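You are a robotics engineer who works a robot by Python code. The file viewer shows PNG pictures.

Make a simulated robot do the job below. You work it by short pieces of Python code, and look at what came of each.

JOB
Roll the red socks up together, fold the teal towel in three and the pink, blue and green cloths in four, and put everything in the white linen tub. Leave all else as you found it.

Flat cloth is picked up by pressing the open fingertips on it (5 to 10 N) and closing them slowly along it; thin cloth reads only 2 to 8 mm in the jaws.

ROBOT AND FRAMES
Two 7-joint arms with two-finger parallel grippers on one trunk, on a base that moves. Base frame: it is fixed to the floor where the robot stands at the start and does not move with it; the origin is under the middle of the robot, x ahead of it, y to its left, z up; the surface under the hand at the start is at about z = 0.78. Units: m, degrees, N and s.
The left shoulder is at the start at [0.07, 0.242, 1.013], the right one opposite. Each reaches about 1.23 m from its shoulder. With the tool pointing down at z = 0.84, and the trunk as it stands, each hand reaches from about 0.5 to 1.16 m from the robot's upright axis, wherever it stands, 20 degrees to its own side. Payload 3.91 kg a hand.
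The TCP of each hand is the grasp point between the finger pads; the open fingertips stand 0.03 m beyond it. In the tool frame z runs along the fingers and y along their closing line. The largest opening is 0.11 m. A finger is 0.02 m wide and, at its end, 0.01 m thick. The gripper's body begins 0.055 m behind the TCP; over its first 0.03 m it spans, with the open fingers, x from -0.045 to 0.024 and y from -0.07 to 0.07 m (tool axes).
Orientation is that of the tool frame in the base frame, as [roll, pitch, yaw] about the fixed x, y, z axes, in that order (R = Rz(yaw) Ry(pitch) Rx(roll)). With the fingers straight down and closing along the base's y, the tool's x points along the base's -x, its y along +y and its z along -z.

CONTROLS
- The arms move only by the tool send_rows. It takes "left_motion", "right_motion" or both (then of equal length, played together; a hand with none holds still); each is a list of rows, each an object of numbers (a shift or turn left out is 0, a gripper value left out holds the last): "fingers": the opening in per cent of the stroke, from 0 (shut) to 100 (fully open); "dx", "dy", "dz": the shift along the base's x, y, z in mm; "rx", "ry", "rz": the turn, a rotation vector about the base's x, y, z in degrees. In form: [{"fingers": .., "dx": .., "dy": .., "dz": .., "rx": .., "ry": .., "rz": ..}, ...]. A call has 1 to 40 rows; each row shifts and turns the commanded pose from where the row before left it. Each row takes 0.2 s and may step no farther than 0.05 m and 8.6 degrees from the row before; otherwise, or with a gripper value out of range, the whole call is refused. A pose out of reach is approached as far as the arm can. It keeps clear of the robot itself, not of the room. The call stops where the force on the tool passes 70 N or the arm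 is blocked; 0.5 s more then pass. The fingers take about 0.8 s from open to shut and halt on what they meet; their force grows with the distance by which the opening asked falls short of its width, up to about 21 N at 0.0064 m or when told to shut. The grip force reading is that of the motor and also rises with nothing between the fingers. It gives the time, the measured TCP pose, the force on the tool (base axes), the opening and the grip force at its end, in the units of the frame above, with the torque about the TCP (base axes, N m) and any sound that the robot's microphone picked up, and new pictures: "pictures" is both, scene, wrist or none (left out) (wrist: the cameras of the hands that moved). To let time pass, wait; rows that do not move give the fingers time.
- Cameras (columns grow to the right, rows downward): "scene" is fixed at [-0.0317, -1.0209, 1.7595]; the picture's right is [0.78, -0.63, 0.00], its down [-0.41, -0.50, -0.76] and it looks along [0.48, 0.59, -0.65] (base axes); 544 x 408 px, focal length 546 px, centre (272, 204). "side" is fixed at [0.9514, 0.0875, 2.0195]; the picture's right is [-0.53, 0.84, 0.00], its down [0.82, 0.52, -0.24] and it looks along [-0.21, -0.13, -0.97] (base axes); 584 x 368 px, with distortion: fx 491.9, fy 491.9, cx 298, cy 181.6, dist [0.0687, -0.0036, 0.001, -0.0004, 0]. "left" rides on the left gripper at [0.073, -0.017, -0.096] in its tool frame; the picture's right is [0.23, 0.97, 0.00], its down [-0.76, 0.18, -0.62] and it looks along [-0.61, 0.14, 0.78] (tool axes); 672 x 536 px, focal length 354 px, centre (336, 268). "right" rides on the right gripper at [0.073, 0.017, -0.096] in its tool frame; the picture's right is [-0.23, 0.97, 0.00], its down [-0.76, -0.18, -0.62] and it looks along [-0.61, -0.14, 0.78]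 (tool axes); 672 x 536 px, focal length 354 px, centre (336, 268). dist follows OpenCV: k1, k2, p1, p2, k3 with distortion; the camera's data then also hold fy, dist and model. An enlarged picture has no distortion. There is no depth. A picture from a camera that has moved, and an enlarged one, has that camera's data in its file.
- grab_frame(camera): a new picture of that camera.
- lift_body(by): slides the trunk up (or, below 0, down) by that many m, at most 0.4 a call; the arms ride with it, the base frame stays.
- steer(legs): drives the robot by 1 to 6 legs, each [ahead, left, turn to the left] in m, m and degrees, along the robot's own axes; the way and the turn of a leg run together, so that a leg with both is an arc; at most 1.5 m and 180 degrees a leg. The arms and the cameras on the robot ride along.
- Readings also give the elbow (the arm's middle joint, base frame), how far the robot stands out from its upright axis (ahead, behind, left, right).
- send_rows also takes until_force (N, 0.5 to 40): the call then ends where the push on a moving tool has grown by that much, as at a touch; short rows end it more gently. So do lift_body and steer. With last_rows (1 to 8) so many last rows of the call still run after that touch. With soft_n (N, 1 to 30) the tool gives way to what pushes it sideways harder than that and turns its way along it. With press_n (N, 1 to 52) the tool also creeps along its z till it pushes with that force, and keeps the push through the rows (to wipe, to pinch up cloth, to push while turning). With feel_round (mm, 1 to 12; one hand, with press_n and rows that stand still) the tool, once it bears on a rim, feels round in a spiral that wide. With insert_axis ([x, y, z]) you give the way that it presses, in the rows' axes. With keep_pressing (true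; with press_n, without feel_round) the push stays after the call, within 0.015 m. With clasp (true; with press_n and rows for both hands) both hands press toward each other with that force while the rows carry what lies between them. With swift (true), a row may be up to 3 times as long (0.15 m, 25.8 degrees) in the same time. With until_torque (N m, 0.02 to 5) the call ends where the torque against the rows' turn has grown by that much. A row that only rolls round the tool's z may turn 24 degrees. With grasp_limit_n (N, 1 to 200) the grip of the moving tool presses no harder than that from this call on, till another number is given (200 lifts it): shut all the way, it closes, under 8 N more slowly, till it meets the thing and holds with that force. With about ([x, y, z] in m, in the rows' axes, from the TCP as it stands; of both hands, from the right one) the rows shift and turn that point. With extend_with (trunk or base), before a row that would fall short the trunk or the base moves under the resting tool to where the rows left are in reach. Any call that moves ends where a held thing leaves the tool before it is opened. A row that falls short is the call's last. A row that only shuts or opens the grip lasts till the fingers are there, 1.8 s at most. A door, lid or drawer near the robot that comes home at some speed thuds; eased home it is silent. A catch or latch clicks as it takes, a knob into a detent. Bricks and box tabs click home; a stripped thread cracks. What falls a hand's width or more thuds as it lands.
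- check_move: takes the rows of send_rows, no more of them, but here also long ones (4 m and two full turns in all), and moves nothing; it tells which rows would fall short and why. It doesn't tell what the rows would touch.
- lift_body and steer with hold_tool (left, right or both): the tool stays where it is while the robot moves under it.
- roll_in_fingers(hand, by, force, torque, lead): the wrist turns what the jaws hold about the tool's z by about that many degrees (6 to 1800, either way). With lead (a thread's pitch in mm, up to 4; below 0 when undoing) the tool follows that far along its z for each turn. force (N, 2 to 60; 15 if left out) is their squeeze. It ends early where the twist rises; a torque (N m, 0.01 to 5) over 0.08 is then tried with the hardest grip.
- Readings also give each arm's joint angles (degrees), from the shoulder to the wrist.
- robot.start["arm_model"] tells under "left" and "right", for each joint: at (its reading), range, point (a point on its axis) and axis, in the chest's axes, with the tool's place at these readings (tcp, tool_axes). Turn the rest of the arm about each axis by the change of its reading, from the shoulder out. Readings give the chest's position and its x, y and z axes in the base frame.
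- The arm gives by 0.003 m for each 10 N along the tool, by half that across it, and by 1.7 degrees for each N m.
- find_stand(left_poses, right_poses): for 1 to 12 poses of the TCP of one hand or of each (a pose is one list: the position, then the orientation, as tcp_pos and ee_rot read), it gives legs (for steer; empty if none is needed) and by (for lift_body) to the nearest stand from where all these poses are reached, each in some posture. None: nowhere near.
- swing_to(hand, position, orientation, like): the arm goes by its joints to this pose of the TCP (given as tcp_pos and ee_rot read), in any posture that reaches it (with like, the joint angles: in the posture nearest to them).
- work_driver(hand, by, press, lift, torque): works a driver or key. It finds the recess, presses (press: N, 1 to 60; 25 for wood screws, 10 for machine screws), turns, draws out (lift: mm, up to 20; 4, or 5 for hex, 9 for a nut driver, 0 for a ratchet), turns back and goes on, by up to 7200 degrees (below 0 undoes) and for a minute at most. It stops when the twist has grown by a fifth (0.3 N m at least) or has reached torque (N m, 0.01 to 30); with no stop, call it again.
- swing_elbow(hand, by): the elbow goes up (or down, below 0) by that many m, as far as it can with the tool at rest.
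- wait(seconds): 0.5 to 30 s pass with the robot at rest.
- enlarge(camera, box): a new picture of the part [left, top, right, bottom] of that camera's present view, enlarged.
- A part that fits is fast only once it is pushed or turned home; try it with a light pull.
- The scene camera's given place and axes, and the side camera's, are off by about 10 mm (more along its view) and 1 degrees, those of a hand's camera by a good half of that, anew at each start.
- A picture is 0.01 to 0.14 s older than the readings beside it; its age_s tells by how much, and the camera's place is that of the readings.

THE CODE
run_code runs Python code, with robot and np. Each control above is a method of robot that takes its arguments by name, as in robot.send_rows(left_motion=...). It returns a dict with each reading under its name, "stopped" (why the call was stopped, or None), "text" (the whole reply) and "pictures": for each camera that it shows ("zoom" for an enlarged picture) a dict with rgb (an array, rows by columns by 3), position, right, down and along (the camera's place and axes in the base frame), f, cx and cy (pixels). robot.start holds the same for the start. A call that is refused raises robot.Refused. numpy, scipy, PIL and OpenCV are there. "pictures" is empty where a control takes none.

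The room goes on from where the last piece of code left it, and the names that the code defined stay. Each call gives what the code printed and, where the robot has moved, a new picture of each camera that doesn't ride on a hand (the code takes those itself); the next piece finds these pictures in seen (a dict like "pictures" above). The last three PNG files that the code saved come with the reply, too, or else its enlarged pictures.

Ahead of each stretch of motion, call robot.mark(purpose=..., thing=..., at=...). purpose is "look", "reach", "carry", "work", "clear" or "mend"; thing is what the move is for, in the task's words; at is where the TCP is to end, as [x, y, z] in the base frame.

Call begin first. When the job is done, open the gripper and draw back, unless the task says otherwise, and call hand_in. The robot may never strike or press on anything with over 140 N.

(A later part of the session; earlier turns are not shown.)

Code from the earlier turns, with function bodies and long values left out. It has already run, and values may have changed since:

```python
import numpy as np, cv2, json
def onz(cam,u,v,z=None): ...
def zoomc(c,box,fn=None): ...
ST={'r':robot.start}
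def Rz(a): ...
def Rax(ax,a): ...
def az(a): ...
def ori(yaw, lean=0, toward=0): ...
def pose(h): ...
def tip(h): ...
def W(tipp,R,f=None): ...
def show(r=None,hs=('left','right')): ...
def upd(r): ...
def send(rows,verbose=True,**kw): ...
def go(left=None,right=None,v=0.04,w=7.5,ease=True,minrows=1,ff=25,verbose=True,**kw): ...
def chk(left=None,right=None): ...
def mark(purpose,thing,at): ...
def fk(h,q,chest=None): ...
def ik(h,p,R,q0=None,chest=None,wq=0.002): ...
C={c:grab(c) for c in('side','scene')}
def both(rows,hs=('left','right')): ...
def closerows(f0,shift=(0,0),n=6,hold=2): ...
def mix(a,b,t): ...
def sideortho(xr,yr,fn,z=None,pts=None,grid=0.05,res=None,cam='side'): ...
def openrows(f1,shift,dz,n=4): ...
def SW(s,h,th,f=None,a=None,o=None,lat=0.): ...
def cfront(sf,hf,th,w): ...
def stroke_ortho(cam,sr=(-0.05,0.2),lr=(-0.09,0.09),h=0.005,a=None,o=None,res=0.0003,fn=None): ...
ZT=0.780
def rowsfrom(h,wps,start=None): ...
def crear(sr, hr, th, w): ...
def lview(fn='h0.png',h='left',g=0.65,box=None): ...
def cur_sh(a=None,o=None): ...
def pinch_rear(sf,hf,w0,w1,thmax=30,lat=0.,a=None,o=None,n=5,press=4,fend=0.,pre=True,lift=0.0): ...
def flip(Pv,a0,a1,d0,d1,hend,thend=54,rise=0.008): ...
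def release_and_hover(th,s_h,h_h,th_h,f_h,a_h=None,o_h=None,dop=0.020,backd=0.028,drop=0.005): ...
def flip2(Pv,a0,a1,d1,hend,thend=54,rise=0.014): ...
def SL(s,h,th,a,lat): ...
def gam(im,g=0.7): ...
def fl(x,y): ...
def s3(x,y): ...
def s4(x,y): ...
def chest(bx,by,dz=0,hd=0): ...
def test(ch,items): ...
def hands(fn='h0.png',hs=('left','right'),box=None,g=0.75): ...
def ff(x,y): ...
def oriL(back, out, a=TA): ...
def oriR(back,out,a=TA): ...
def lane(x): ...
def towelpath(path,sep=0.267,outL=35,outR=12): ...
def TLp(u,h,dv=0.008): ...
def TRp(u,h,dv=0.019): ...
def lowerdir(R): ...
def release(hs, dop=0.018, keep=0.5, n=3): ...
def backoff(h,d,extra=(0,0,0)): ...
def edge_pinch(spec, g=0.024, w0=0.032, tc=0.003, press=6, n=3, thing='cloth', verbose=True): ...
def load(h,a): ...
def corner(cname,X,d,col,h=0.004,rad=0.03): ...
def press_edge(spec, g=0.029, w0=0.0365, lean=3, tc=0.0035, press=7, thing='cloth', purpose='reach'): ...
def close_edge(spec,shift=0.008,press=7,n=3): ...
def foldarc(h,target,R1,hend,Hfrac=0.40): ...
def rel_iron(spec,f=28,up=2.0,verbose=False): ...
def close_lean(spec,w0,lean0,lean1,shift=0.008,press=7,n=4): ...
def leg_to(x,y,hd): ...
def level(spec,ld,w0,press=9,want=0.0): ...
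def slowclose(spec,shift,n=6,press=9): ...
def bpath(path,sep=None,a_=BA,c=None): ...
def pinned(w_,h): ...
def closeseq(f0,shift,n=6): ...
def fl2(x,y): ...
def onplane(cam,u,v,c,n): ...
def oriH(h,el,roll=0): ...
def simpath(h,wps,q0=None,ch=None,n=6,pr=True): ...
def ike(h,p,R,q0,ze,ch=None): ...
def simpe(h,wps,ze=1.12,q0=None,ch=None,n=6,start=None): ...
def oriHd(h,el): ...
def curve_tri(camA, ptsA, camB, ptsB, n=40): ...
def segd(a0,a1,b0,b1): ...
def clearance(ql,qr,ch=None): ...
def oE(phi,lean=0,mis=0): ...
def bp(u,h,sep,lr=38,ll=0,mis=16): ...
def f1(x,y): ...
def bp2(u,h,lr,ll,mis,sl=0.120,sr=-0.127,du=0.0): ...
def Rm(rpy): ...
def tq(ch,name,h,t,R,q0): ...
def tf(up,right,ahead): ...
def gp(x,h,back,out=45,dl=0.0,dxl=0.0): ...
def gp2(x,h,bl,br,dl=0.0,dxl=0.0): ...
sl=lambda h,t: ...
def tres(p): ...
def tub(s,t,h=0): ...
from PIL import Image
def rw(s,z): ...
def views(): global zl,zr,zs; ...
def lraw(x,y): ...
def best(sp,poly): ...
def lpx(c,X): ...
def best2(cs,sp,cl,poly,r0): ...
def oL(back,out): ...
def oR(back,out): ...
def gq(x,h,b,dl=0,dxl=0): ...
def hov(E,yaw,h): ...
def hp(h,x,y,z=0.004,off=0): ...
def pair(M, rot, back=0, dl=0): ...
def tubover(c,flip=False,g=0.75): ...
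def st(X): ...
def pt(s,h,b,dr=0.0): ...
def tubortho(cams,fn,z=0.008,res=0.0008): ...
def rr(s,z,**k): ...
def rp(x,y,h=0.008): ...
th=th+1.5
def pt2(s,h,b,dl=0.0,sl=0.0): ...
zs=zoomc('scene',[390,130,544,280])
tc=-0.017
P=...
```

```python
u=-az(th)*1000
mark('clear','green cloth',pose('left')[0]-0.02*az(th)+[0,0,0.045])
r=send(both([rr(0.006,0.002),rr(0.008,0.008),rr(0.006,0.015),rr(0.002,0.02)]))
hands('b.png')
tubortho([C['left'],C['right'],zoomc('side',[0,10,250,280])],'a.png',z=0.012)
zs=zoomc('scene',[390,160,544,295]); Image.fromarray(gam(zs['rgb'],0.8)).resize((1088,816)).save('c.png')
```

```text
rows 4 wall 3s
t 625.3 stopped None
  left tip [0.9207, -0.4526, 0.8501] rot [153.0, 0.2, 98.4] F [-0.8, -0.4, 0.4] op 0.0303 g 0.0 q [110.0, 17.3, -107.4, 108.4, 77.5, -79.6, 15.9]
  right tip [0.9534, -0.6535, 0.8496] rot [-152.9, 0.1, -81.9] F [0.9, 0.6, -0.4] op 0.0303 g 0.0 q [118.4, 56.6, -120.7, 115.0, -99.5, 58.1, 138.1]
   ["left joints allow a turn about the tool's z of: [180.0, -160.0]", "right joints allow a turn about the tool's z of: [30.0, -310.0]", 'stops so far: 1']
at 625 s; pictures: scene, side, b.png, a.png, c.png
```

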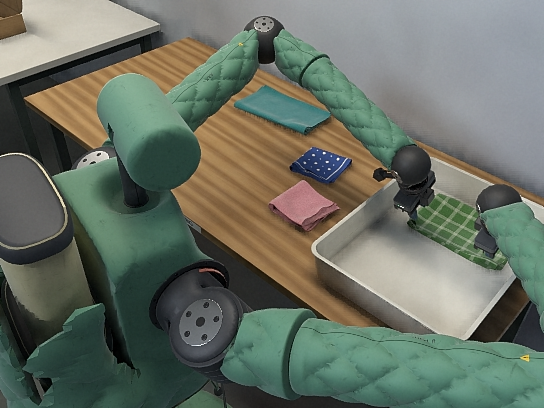

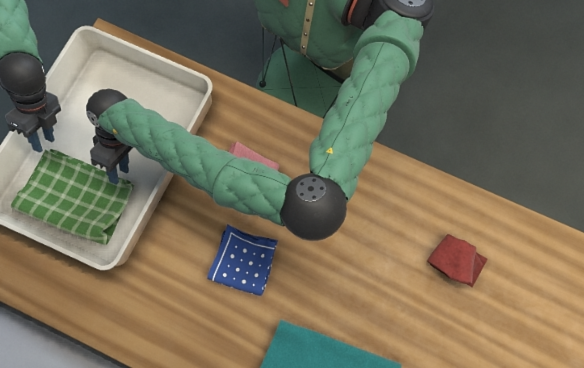

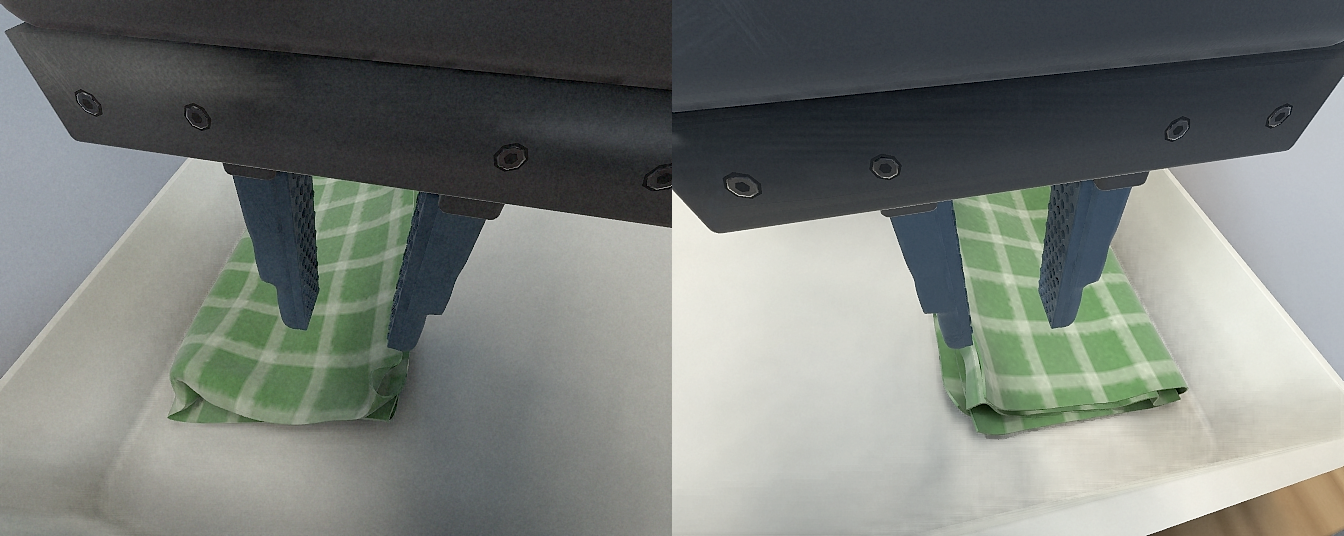

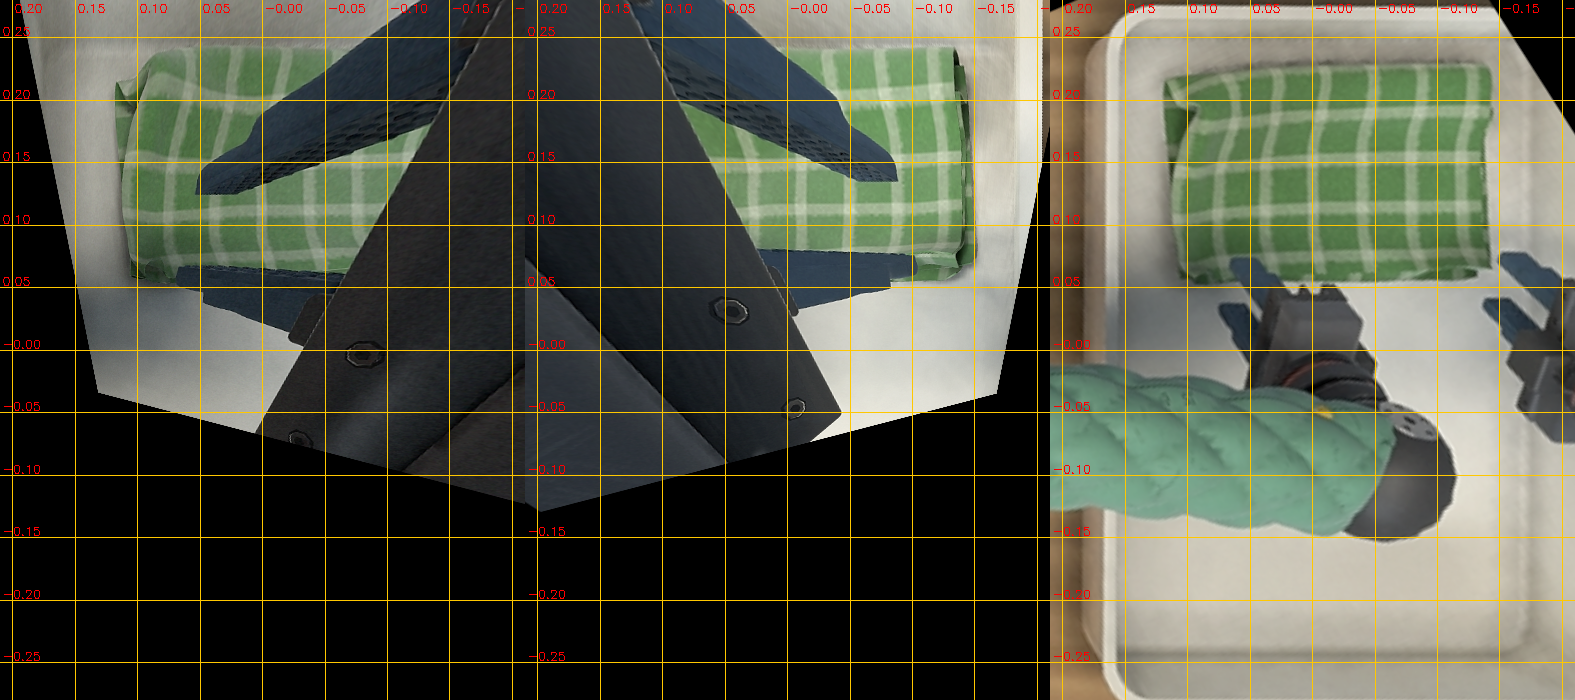

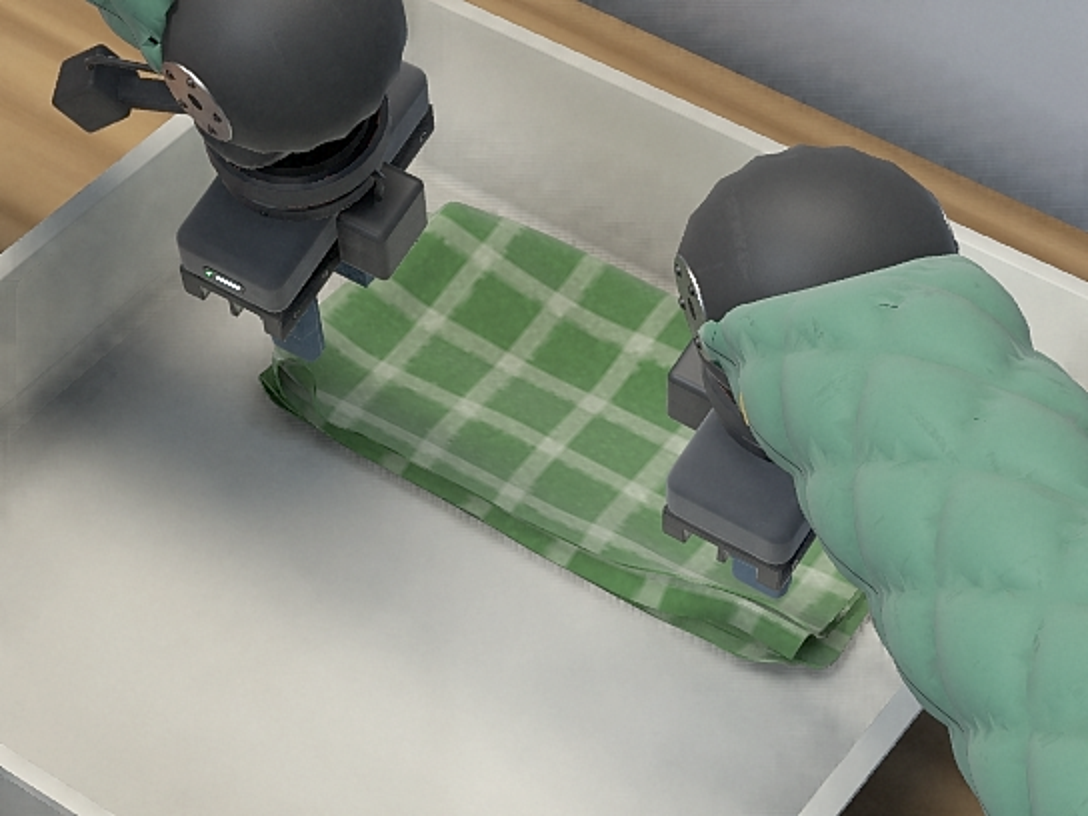

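```python
zs=zoomc('scene',[250,130,370,240]); Image.fromarray(gam(zs['rgb'],0.8)).resize((1088,816)).save('c.png')
for n_,p,z in (('pink near L',(245,592),0.003),('pink near mid',(385,686),0.003),('pink near R',(522,755),0.002),('pink far R',(768,587),0.008),('blue near L',(395,290),0.003),('blue near R',(680,398),0.003),('blue far R',(855,240),0.004)):
    print(n_,np.round(onz(zs,p[0]/2,p[1]/2,ZT+z),3))
ch=(np.array(ST['r']['chest position']),np.array(ST['r']['chest axes']).T)
up={h:W(tip(h)+[-0.02,0,0.10],pose(h)[1]) for h in ('left','right')}
def rep(h,wps):
    q=simpath(h,wps,pr=False); print('  ',h,np.round(q).astype(int).tolist(),np.round(fk(h,q)[2][3],2),'err',np.round(np.linalg.norm(fk(h,q)[0]-wps[-1][0]),3)); return q
print('pink'); 
rep('right',[up['right'],W((0.69,-0.225,0.79),ori(93,-8,3))])
rep('right',[up['right'],W((0.8,-0.45,0.95),ori(180)),W((0.69,-0.225,0.79),ori(273,-8,3))])
rep('left',[up['left'],W((0.69,-0.225,0.79),ori(-87,-8,3))])
print('blue')
rep('right',[up['right'],W((0.91,-0.04,0.79),ori(196,-5,-74))])
rep('left',[up['left'],W((0.91,-0.04,0.79),ori(-164,-5,-74))])
print('lay left half, hem at left wall / right half, hem at right wall')
rep('right',[up['right'],W(tub(-0.165,0.04,0.025),ori(180+th,30,th-90))])
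rep('right',[up['right'],W(tub(-0.17,-0.045,0.025),ori(180+th,30,th+90))])
rep('left',[up['left'],W(tub(-0.17,-0.045,0.025),ori(-180+th,30,th+90))])
rep('left',[up['left'],W(tub(-0.17,-0.165,0.16),ori(-180+th,20,th+90))])
print('socks'); rep('left',[up['left'],W((0.8,0,0.95),ori(-45)),W((0.64,0.335,0.80),ori(0))]); rep('left',[up['left'],W((0.8,0,0.95),ori(-135)),W((0.64,0.335,0.80),ori(-180))])
```

```text
pink near L [ 0.678 -0.152  0.783]
pink near mid [ 0.684 -0.223  0.783]
pink near R [ 0.699 -0.28   0.782]
pink far R [ 0.825 -0.274  0.788]
blue near L [ 0.842 -0.045  0.783]
blue near R [ 0.883 -0.168  0.783]
blue far R [ 1.011 -0.138  0.784]
pink
   right [149, -13, -138, 126, -48, 23, 169] [ 0.54 -0.44  1.44] err 0.0
   right [109, 14, -107, 127, -90, 72, 13] [ 0.73 -0.69  1.17] err 0.0
   left [106, 46, -108, 141, 85, -79, 12] [0.69 0.26 1.12] err 0.003
blue
   right [104, -8, -107, 78, -75, 80, 61] [ 0.76 -0.49  1.13] err 0.0
   left [106, 62, -110, 114, 96, -77, -109] [0.59 0.36 1.08] err 0.0
lay left half, hem at left wall / right half, hem at right wall
   right [109, 65, -113, 132, -67, 58, 45] [ 0.45 -1.05  1.08] err 0.0
   right [123, 43, -130, 135, -93, 91, 72] [ 0.56 -0.93  1.22] err 0.0
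   left [102, 13, -102, 117, 79, -50, -57] [ 0.81 -0.03  1.11] err 0.0
   left [104, -1, -89, 97, 97, -70, -68] [ 0.79 -0.16  1.15] err 0.0
socks
   left [115, 113, -107, 125, 86, -101, 18] [0.16 0.45 0.93] err 0.0
   left [111, 113, -104, 125, 87, -99, -162] [0.16 0.45 0.95] err 0.0
at 625 s; pictures: c.png
```

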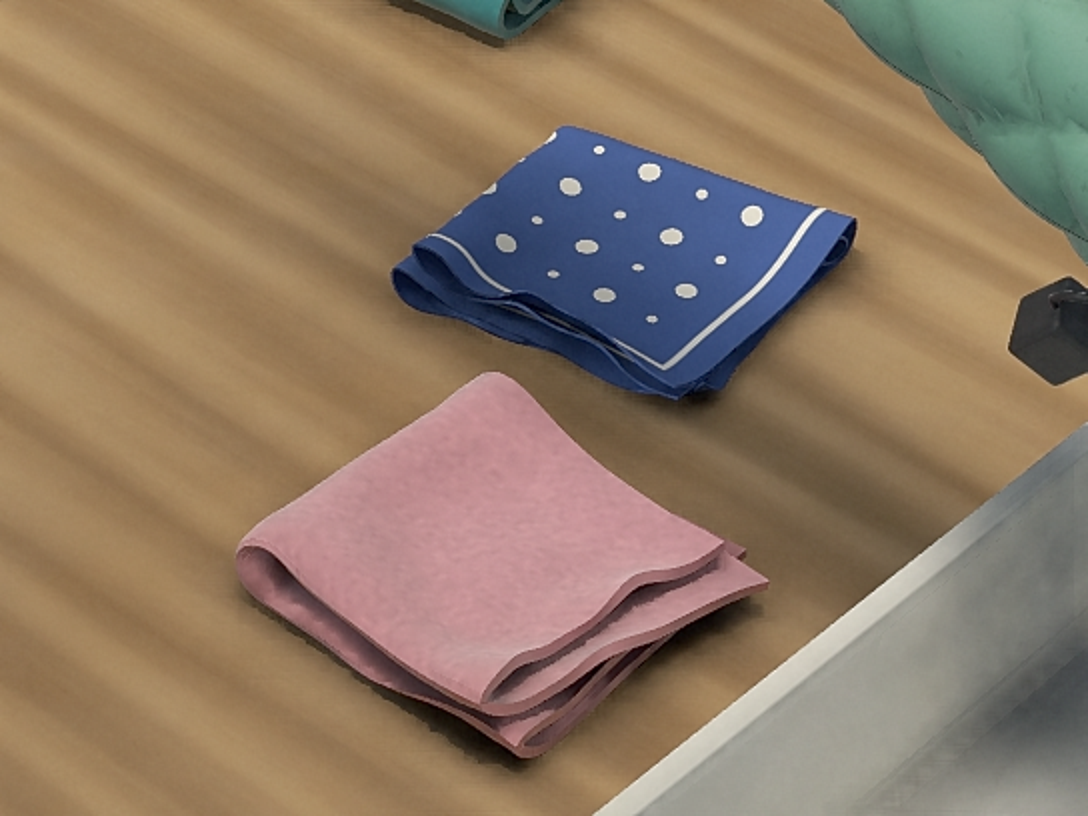

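```python
w0=0.05; f=w0/0.11*100; g=0.038
def hov(E,a,yaw,lean,h,w0=0.05,g=0.038): return W(np.array([E[0],E[1],ZT+h])+(g-w0/2)*az(a),ori(yaw,-lean,a),w0/0.11*100)
EP=(0.683,-0.210); EB=(0.915,-0.026)
wl=[W(tip('left')+[-0.015,0.02,0.085],Rax(az(th+90),-15)@ori(-75),30),W((0.905,-0.30,0.945),ori(-45),35),W((0.91,-0.14,0.905),ori(-10),f),hov(EB,-74,16,5,0.075),hov(EB,-74,16,5,0.05)]
wr=[W(tip('right')+[-0.03,0.01,0.085],Rax(az(th+90),-15)@ori(115),30),W((0.84,-0.55,0.95),ori(175),35),W((0.75,-0.39,0.94),ori(235),f),hov(EP,9,279,8,0.085),hov(EP,9,279,8,0.055)]
for k in range(1,6):
    ql=simpath('left',wl[:k],pr=False); qr=simpath('right',wr[:k],pr=False)
    print(np.round(ql).astype(int).tolist(),np.round(fk('left',ql)[2][3],2),np.round(qr).astype(int).tolist(),np.round(fk('right',qr)[2][3],2),round(clearance(ql,qr),3))
assert 'every row' in chk(wl,wr)['text']
mark('reach','pink cloth',wr[-1][0])
r=go(left=wl,right=wr,v=0.04,w=8.2); print(r['left_elbow'],r['right_elbow'])
hands('a.png')
hands('b.png',box=[130,60,530,380])
```

```text
[112, 21, -101, 105, 94, -84, 12] [0.77 0.05 1.2 ] [124, 53, -118, 111, -82, 72, 114] [ 0.5  -0.99  1.19] 0.212
[112, 35, -100, 106, 108, -87, 29] [0.73 0.17 1.18] [122, 47, -111, 115, -70, 84, 63] [ 0.55 -0.95  1.21] 0.258
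[113, 50, -106, 112, 104, -86, 54] [0.66 0.29 1.15] [117, 35, -102, 123, -69, 82, 24] [ 0.62 -0.87  1.21] 0.297
[111, 61, -109, 112, 101, -80, 70] [0.59 0.36 1.11] [112, 14, -100, 124, -83, 76, 4] [ 0.72 -0.7   1.2 ] 0.294
[110, 61, -110, 113, 99, -79, 70] [0.59 0.36 1.1 ] [110, 14, -102, 125, -86, 74, 5] [ 0.73 -0.69  1.18] 0.294
check 25 every row is in reach
rows 26 wall 4s
t 631.5 stopped None
  left tip [0.919, -0.0398, 0.8296] rot [-175.2, -0.1, -164.3] F [0.3, 0.6, -0.3] op 0.0485 g 0.1 q [110.5, 60.7, -110.4, 113.7, 99.3, -79.2, 71.1]
  right tip [0.6961, -0.2079, 0.8349] rot [171.9, -0.1, 98.8] F [0.8, 0.5, -0.4] op 0.0485 g 0.1 q [111.2, 14.6, -102.5, 126.2, -85.9, 73.3, 6.3]
   ["left joints allow a turn about the tool's z of: [240.0, -100.0]", "right joints allow a turn about the tool's z of: [170.0, -170.0]", 'stops so far: 1']
[0.594, 0.365, 1.104] [0.724, -0.691, 1.199]
at 632 s; pictures: scene, side, a.png, b.png
```

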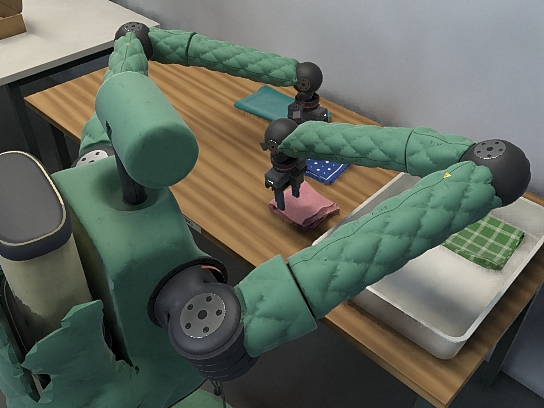

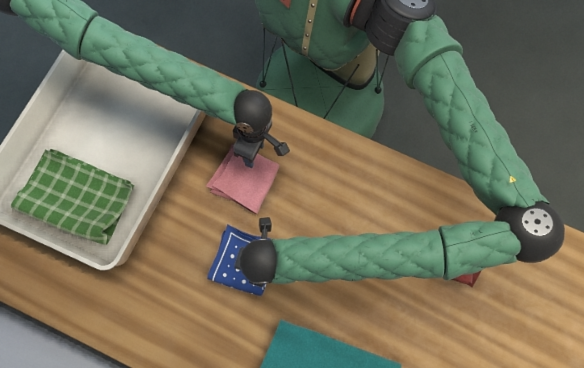

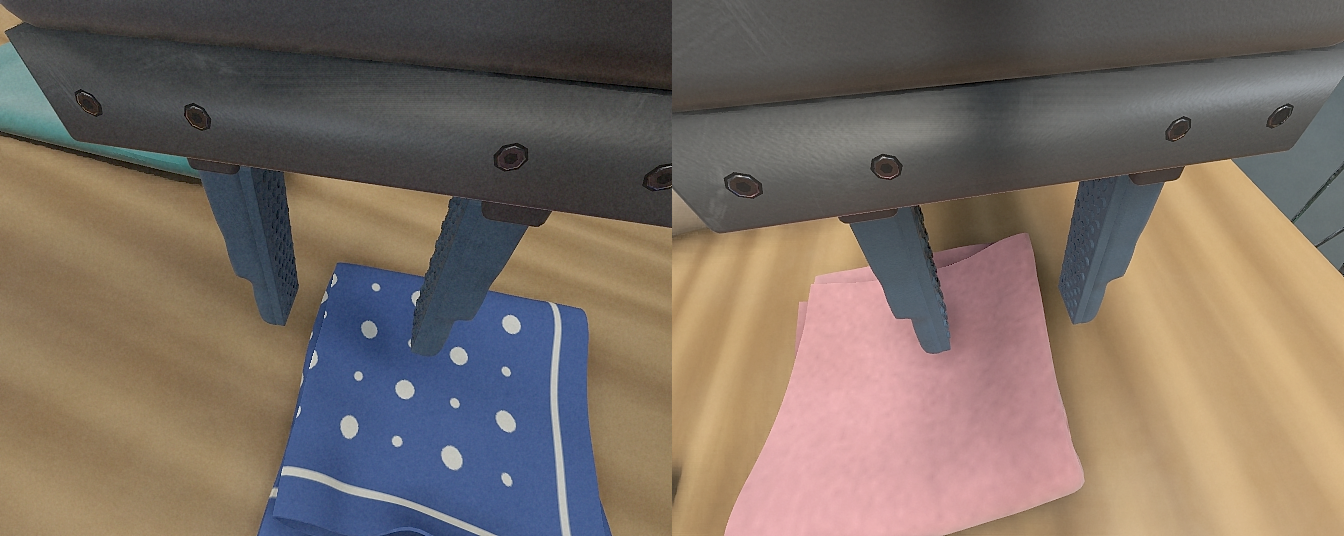

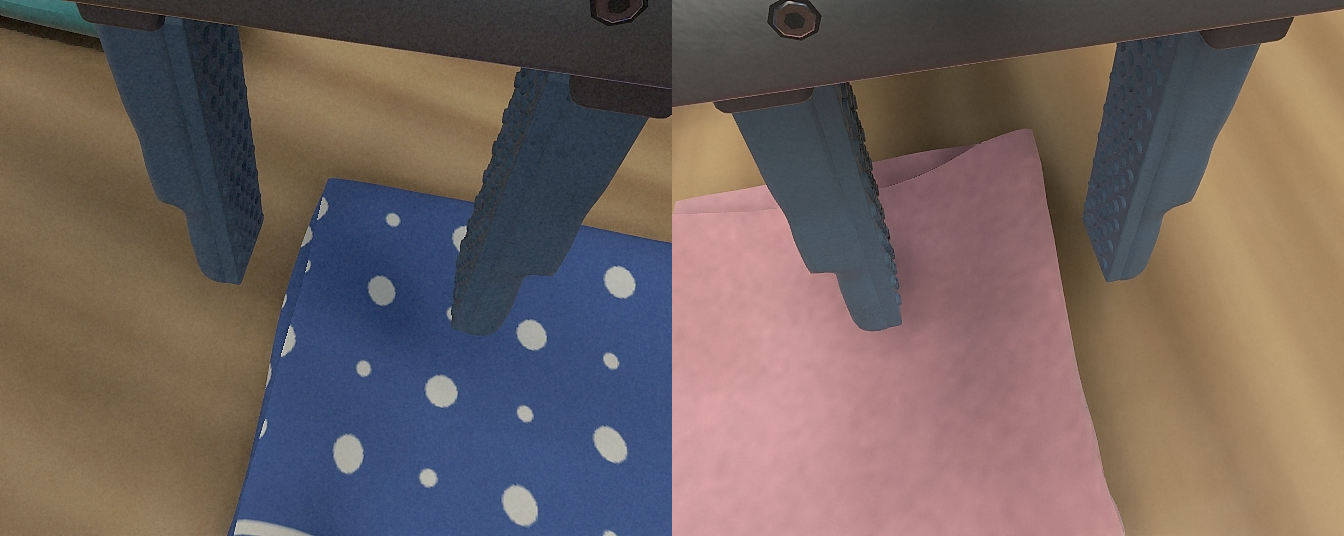

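```python
def hz(h,x,y,z,off=0): return np.round(onz(C[h+'z'],672-(x-off),536-y,ZT+z),4)
for p in ((328,180),(300,245),(278,320),(258,420),(232,520)): print('B',hz('left',*p,0.006),hz('left',*p,0.014))
for p in ((1033,132),(1050,230),(1066,330),(1095,440),(1122,520)): print('P',hz('right',*p,0.012,672),hz('right',*p,0.022,672))
zs=zoomc('scene',[255,165,335,235]); Image.fromarray(gam(zs['rgb'],0.8)).resize((1088,816)).save('c.png')
zd=zoomc('side',[195,135,295,220]); Image.fromarray(gam(zd['rgb'],0.8)).resize((1168,744)).save('b.png')
```

```text
B [ 0.9727 -0.009   0.786 ] [ 0.9668 -0.0114  0.794 ]
B [ 0.9437 -0.0142  0.786 ] [ 0.9392 -0.0163  0.794 ]
B [ 0.9173 -0.0219  0.786 ] [ 0.9141 -0.0237  0.794 ]
B [ 0.8896 -0.0325  0.786 ] [ 0.8877 -0.0338  0.794 ]
B [ 0.8663 -0.0399  0.786 ] [ 0.8655 -0.0408  0.794 ]
P [ 0.6835 -0.288   0.792 ] [ 0.6835 -0.2791  0.802 ]
P [ 0.6826 -0.2432  0.792 ] [ 0.6827 -0.2369  0.802 ]
P [ 0.6824 -0.2073  0.792 ] [ 0.6825 -0.2031  0.802 ]
P [ 0.6791 -0.1755  0.792 ] [ 0.6794 -0.1731  0.802 ]
P [ 0.6757 -0.1562  0.792 ] [ 0.6762 -0.155   0.802 ]
at 632 s; pictures: c.png, b.png
```

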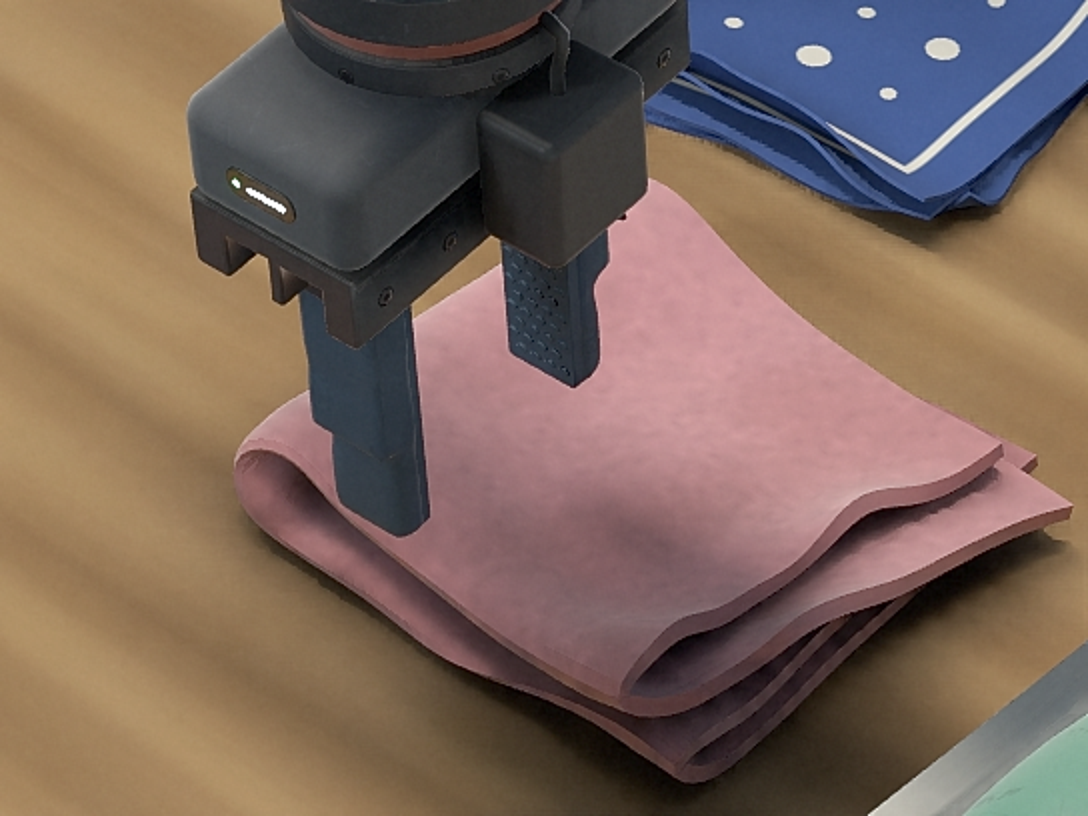

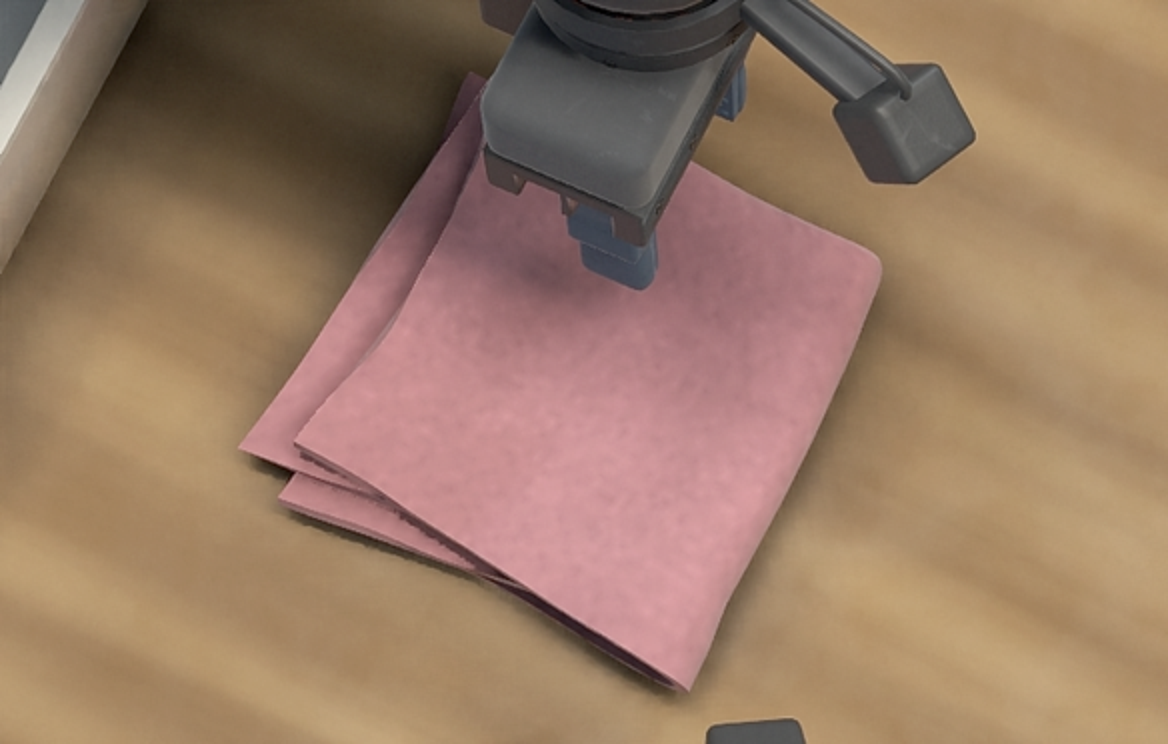

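```python
spec={'left':((0.914,-0.0228),-74,16,0),'right':((0.6822,-0.208),7,277,0)}
kw=dict(left=[hov(spec['left'][0],-74,16,5,0.0075)],right=[hov(spec['right'][0],7,277,9,0.011)])
mark('reach','pink cloth',kw['right'][0][0])
go(**kw,v=0.014,verbose=False)
r=send(both([dict(dz=0)]*5),press_n=8,verbose=False)
print({h:(load(h,spec[h][1]),round(tip(h)[2],4),r[h+'_contact_force']) for h in spec})
hands('b.png',box=[170,100,500,364])
zs=zoomc('scene',[255,165,335,235]); Image.fromarray(gam(zs['rgb'],0.8)).resize((1088,816)).save('c.png')
```

```text
{'left': (-0.025, np.float64(0.7831), [0.1, 2.4, 7.7]), 'right': (0.0046, np.float64(0.7873), [-1.0, -0.1, 5.9])}
at 634 s; pictures: scene, side, b.png, c.png
```

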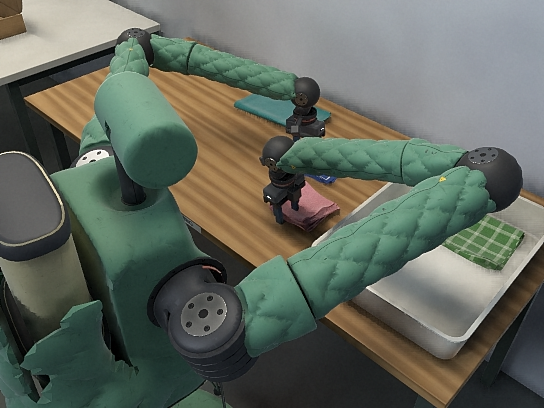

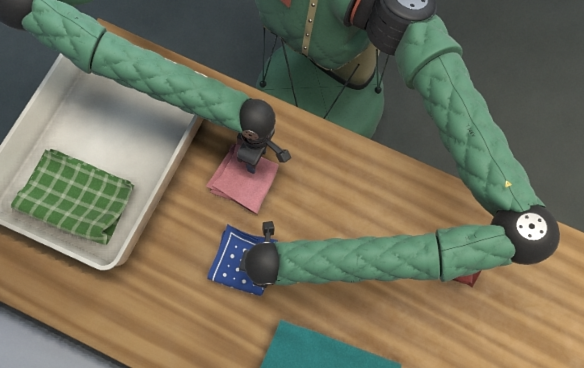

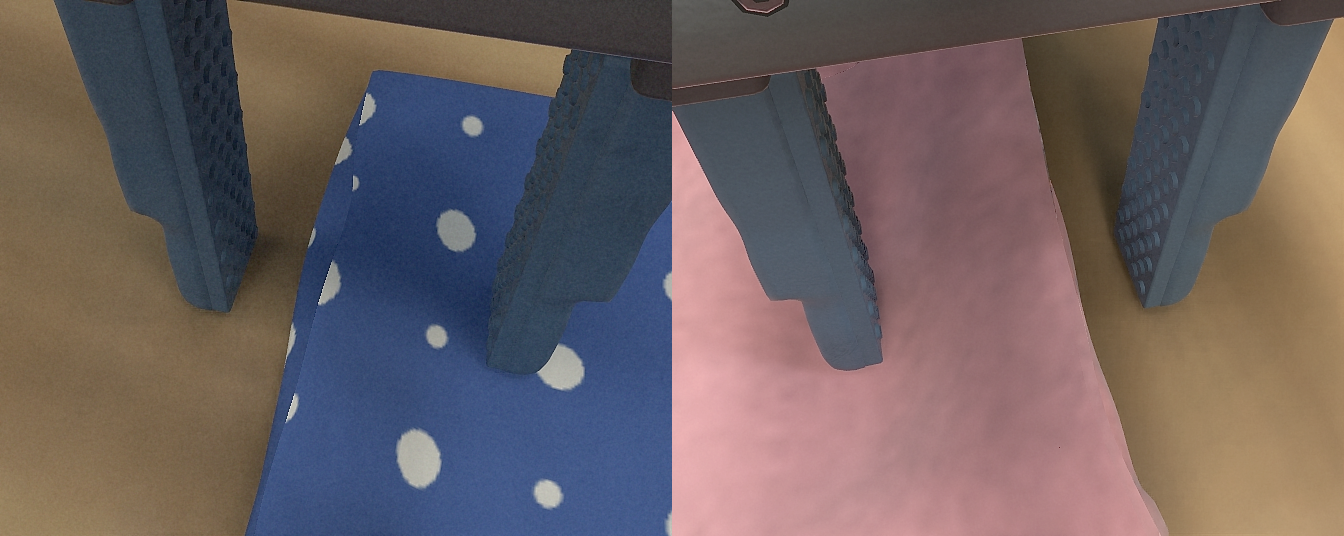

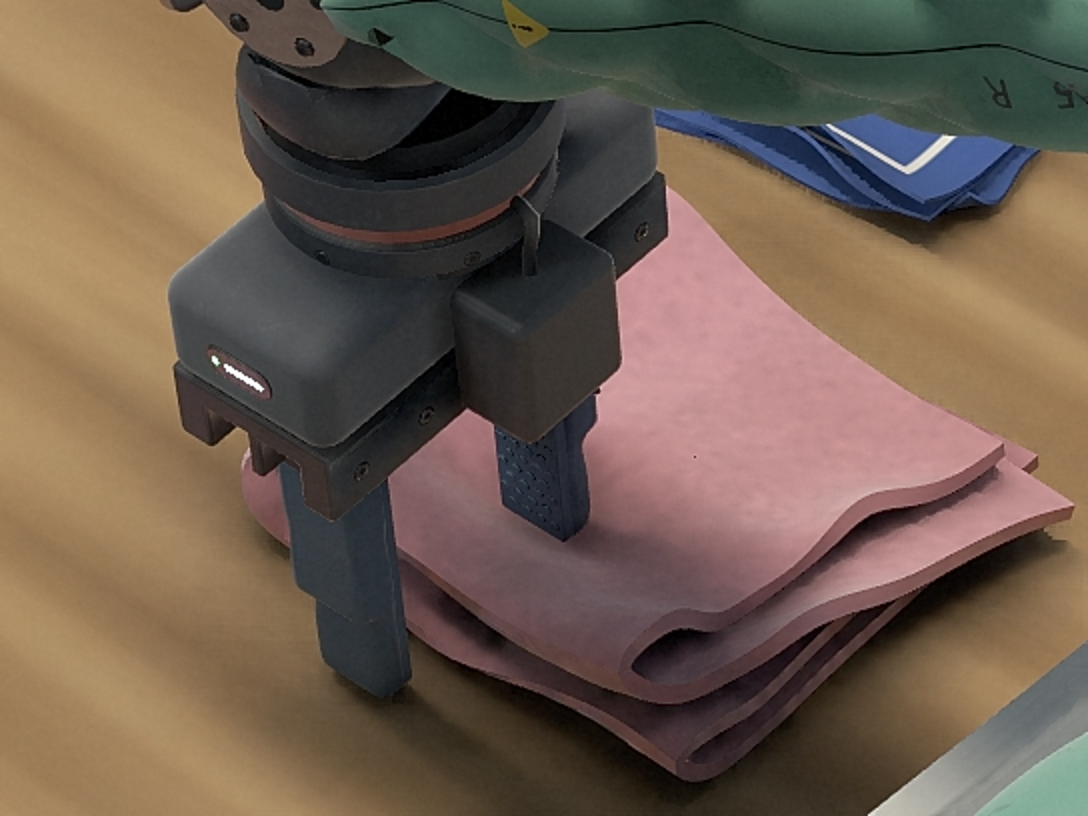

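```python
def pinch_rows(h,a,ws,leans,drift=0.004):
    p,R=pose(h); w=ST['r'][h+'_opening']; u=az(a)
    l0=np.degrees(np.arcsin(R[:,2]@u)); yd=lambda l: np.cos(np.radians(l))*u+np.array([0,0,np.sin(np.radians(l))])
    Pin=p+0.03*R[:,2]+w/2*yd(l0); rows=[]; lp=l0
    for k,(wk,lk) in enumerate(zip(ws,leans)):
        Rk=Rax(az(a+90),-(lk-l0))@R
        pk=Pin-drift*(k+1)/len(ws)*u-wk/2*yd(lk)-0.03*Rk[:,2]
        d=(pk-p)*1000; rv=-(lk-lp)*az(a+90); p=pk; lp=lk
        rows.append(dict(fingers=float(wk/0.11*100),dx=float(d[0]),dy=float(d[1]),dz=float(d[2]),rx=float(rv[0]),ry=float(rv[1])))
    print(h,'lean0 %.1f'%l0)
    return rows+[dict(dz=0),dict(fingers=0.),dict(fingers=0.),dict(fingers=0.)]
ws=[0.044,0.039,0.034,0.029,0.024,0.019,0.0145]
rl=pinch_rows('left',-74,ws,[3.8,3.5,3.8,4.3,5,6,7]); rr_=pinch_rows('right',7,ws,[11.5,13,14.5,16,18,20,22])
print([ (round(x.get('dx',0),1),round(x.get('dz',0),1)) for x in rr_])
mark('work','pink cloth',pose('right')[0]+0.012*az(7))
r=send({'left_motion':rl,'right_motion':rr_},press_n=8)
r=send(both([dict(fingers=0.,dz=3),dict(fingers=0.,dz=3),dict(fingers=0.)]))
hands('b.png',box=[130,60,530,380])
zs=zoomc('scene',[255,165,335,235]); Image.fromarray(gam(zs['rgb'],0.8)).resize((1088,816)).save('c.png')
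```

```text
left lean0 4.7
right lean0 8.9
[(1.8, -0.7), (1.2, -0.2), (1.2, -0.1), (1.2, 0.1), (0.9, -0.0), (0.9, 0.1), (0.7, 0.2), (0, 0), (0, 0), (0, 0), (0, 0)]
rows 11 wall 35s
t 641.6 stopped None
  left tip [0.9212, -0.048, 0.783] rot [-172.3, 0.0, -164.0] F [-0.4, 1.3, 6.5] op 0.0067 g 7.6 q [105.5, 61.1, -109.8, 113.8, 96.5, -74.0, 71.4]
  right tip [0.7106, -0.2038, 0.7879] rot [157.6, 0.1, 97.0] F [-0.7, -1.1, 8.6] op 0.0148 g 20.9 q [110.1, 11.5, -108.2, 130.0, -106.4, 73.3, 20.1]
   ["left joints allow a turn about the tool's z of: [240.0, -100.0]", "right joints allow a turn about the tool's z of: [170.0, -200.0]", 'stops so far: 1']
rows 3 wall 6s
t 642.7 stopped None
  left tip [0.9216, -0.0482, 0.7864] rot [-172.3, -0.1, -164.0] F [0.3, 0.4, 0.9] op 0.0033 g 21.1 q [105.7, 61.1, -109.5, 113.8, 96.7, -74.4, 71.4]
  right tip [0.7109, -0.2045, 0.7914] rot [157.9, 0.0, 97.1] F [0.5, 1.0, 1.4] op 0.0141 g 19.5 q [110.3, 11.8, -107.9, 130.1, -105.8, 73.4, 19.7]
   ["left joints allow a turn about the tool's z of: [240.0, -100.0]", "right joints allow a turn about the tool's z of: [170.0, -190.0]", 'stops so far: 1']
at 643 s; pictures: scene, side, b.png, c.png
```

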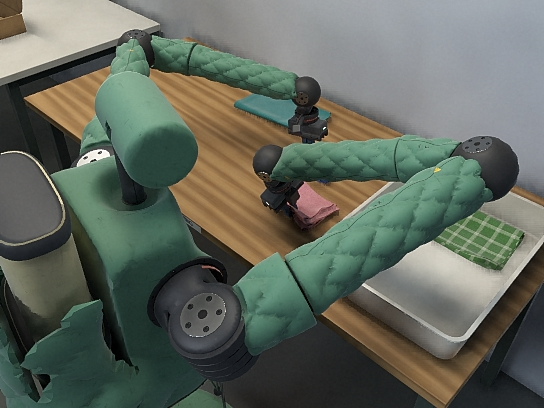

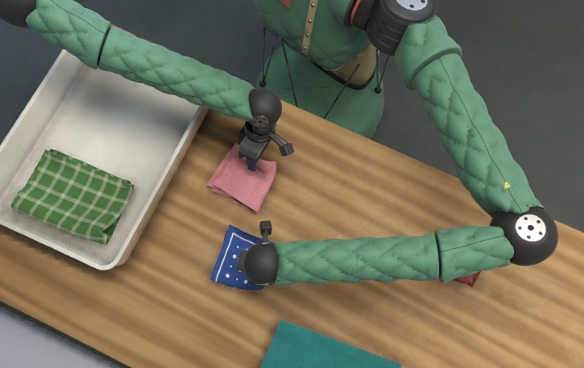

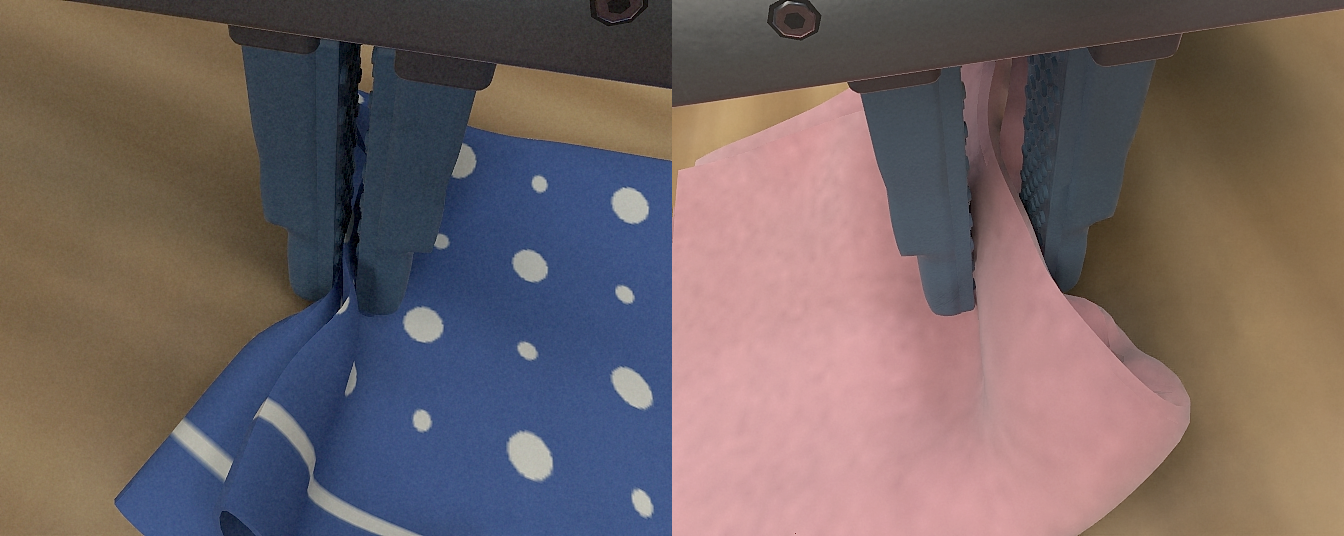

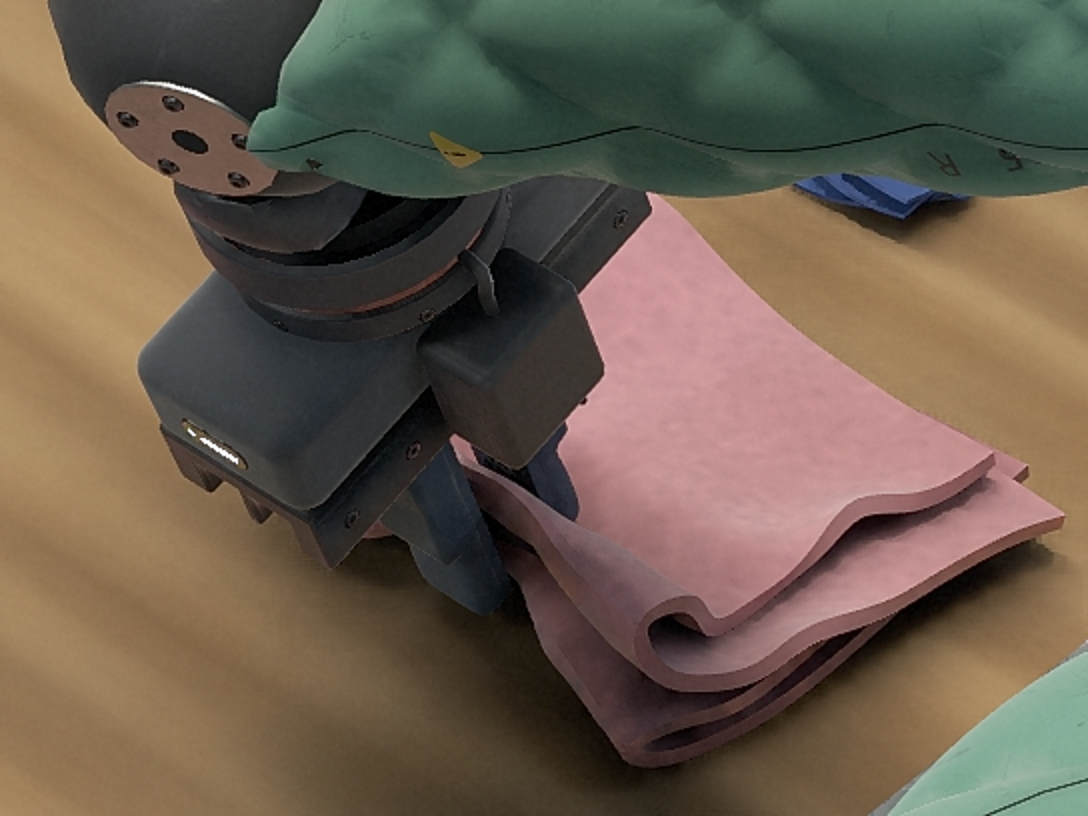

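```python
mark('carry','pink cloth',pose('right')[0]+[0.01,0,0.05])
r=send({'left_motion':[dict(dz=8),dict(dz=16,dx=1,dy=-3),dict(dz=18,dx=1,dy=-4),dict(dz=8,dy=-2)],'right_motion':[dict(dz=8),dict(dz=16,dx=3),dict(dz=18,dx=4),dict(dz=8,dx=2)]})
hands('b.png',box=[100,0,570,375])
zs=zoomc('scene',[250,140,360,235]); Image.fromarray(gam(zs['rgb'],0.8)).resize((1088,816)).save('c.png')
zd=zoomc('side',[190,135,310,305]); Image.fromarray(gam(zd['rgb'],0.8)).resize((1168,744)).save('a.png')
```

```text
rows 4 wall 9s
t 644.6 stopped None
  left tip [0.9221, -0.0572, 0.8362] rot [-172.3, -0.1, -164.0] F [0.4, 0.5, -0.3] op 0.0033 g 21.5 q [108.9, 60.4, -107.8, 113.7, 99.9, -77.8, 72.0]
  right tip [0.7198, -0.2046, 0.8404] rot [158.1, 0.2, 97.1] F [0.7, 0.5, -0.7] op 0.0133 g 18.0 q [113.5, 13.4, -104.5, 129.0, -99.9, 74.2, 15.7]
   ["left joints allow a turn about the tool's z of: [240.0, -100.0]", "right joints allow a turn about the tool's z of: [160.0, -190.0]", 'stops so far: 1']
at 645 s; pictures: scene, side, b.png, c.png, a.png
```

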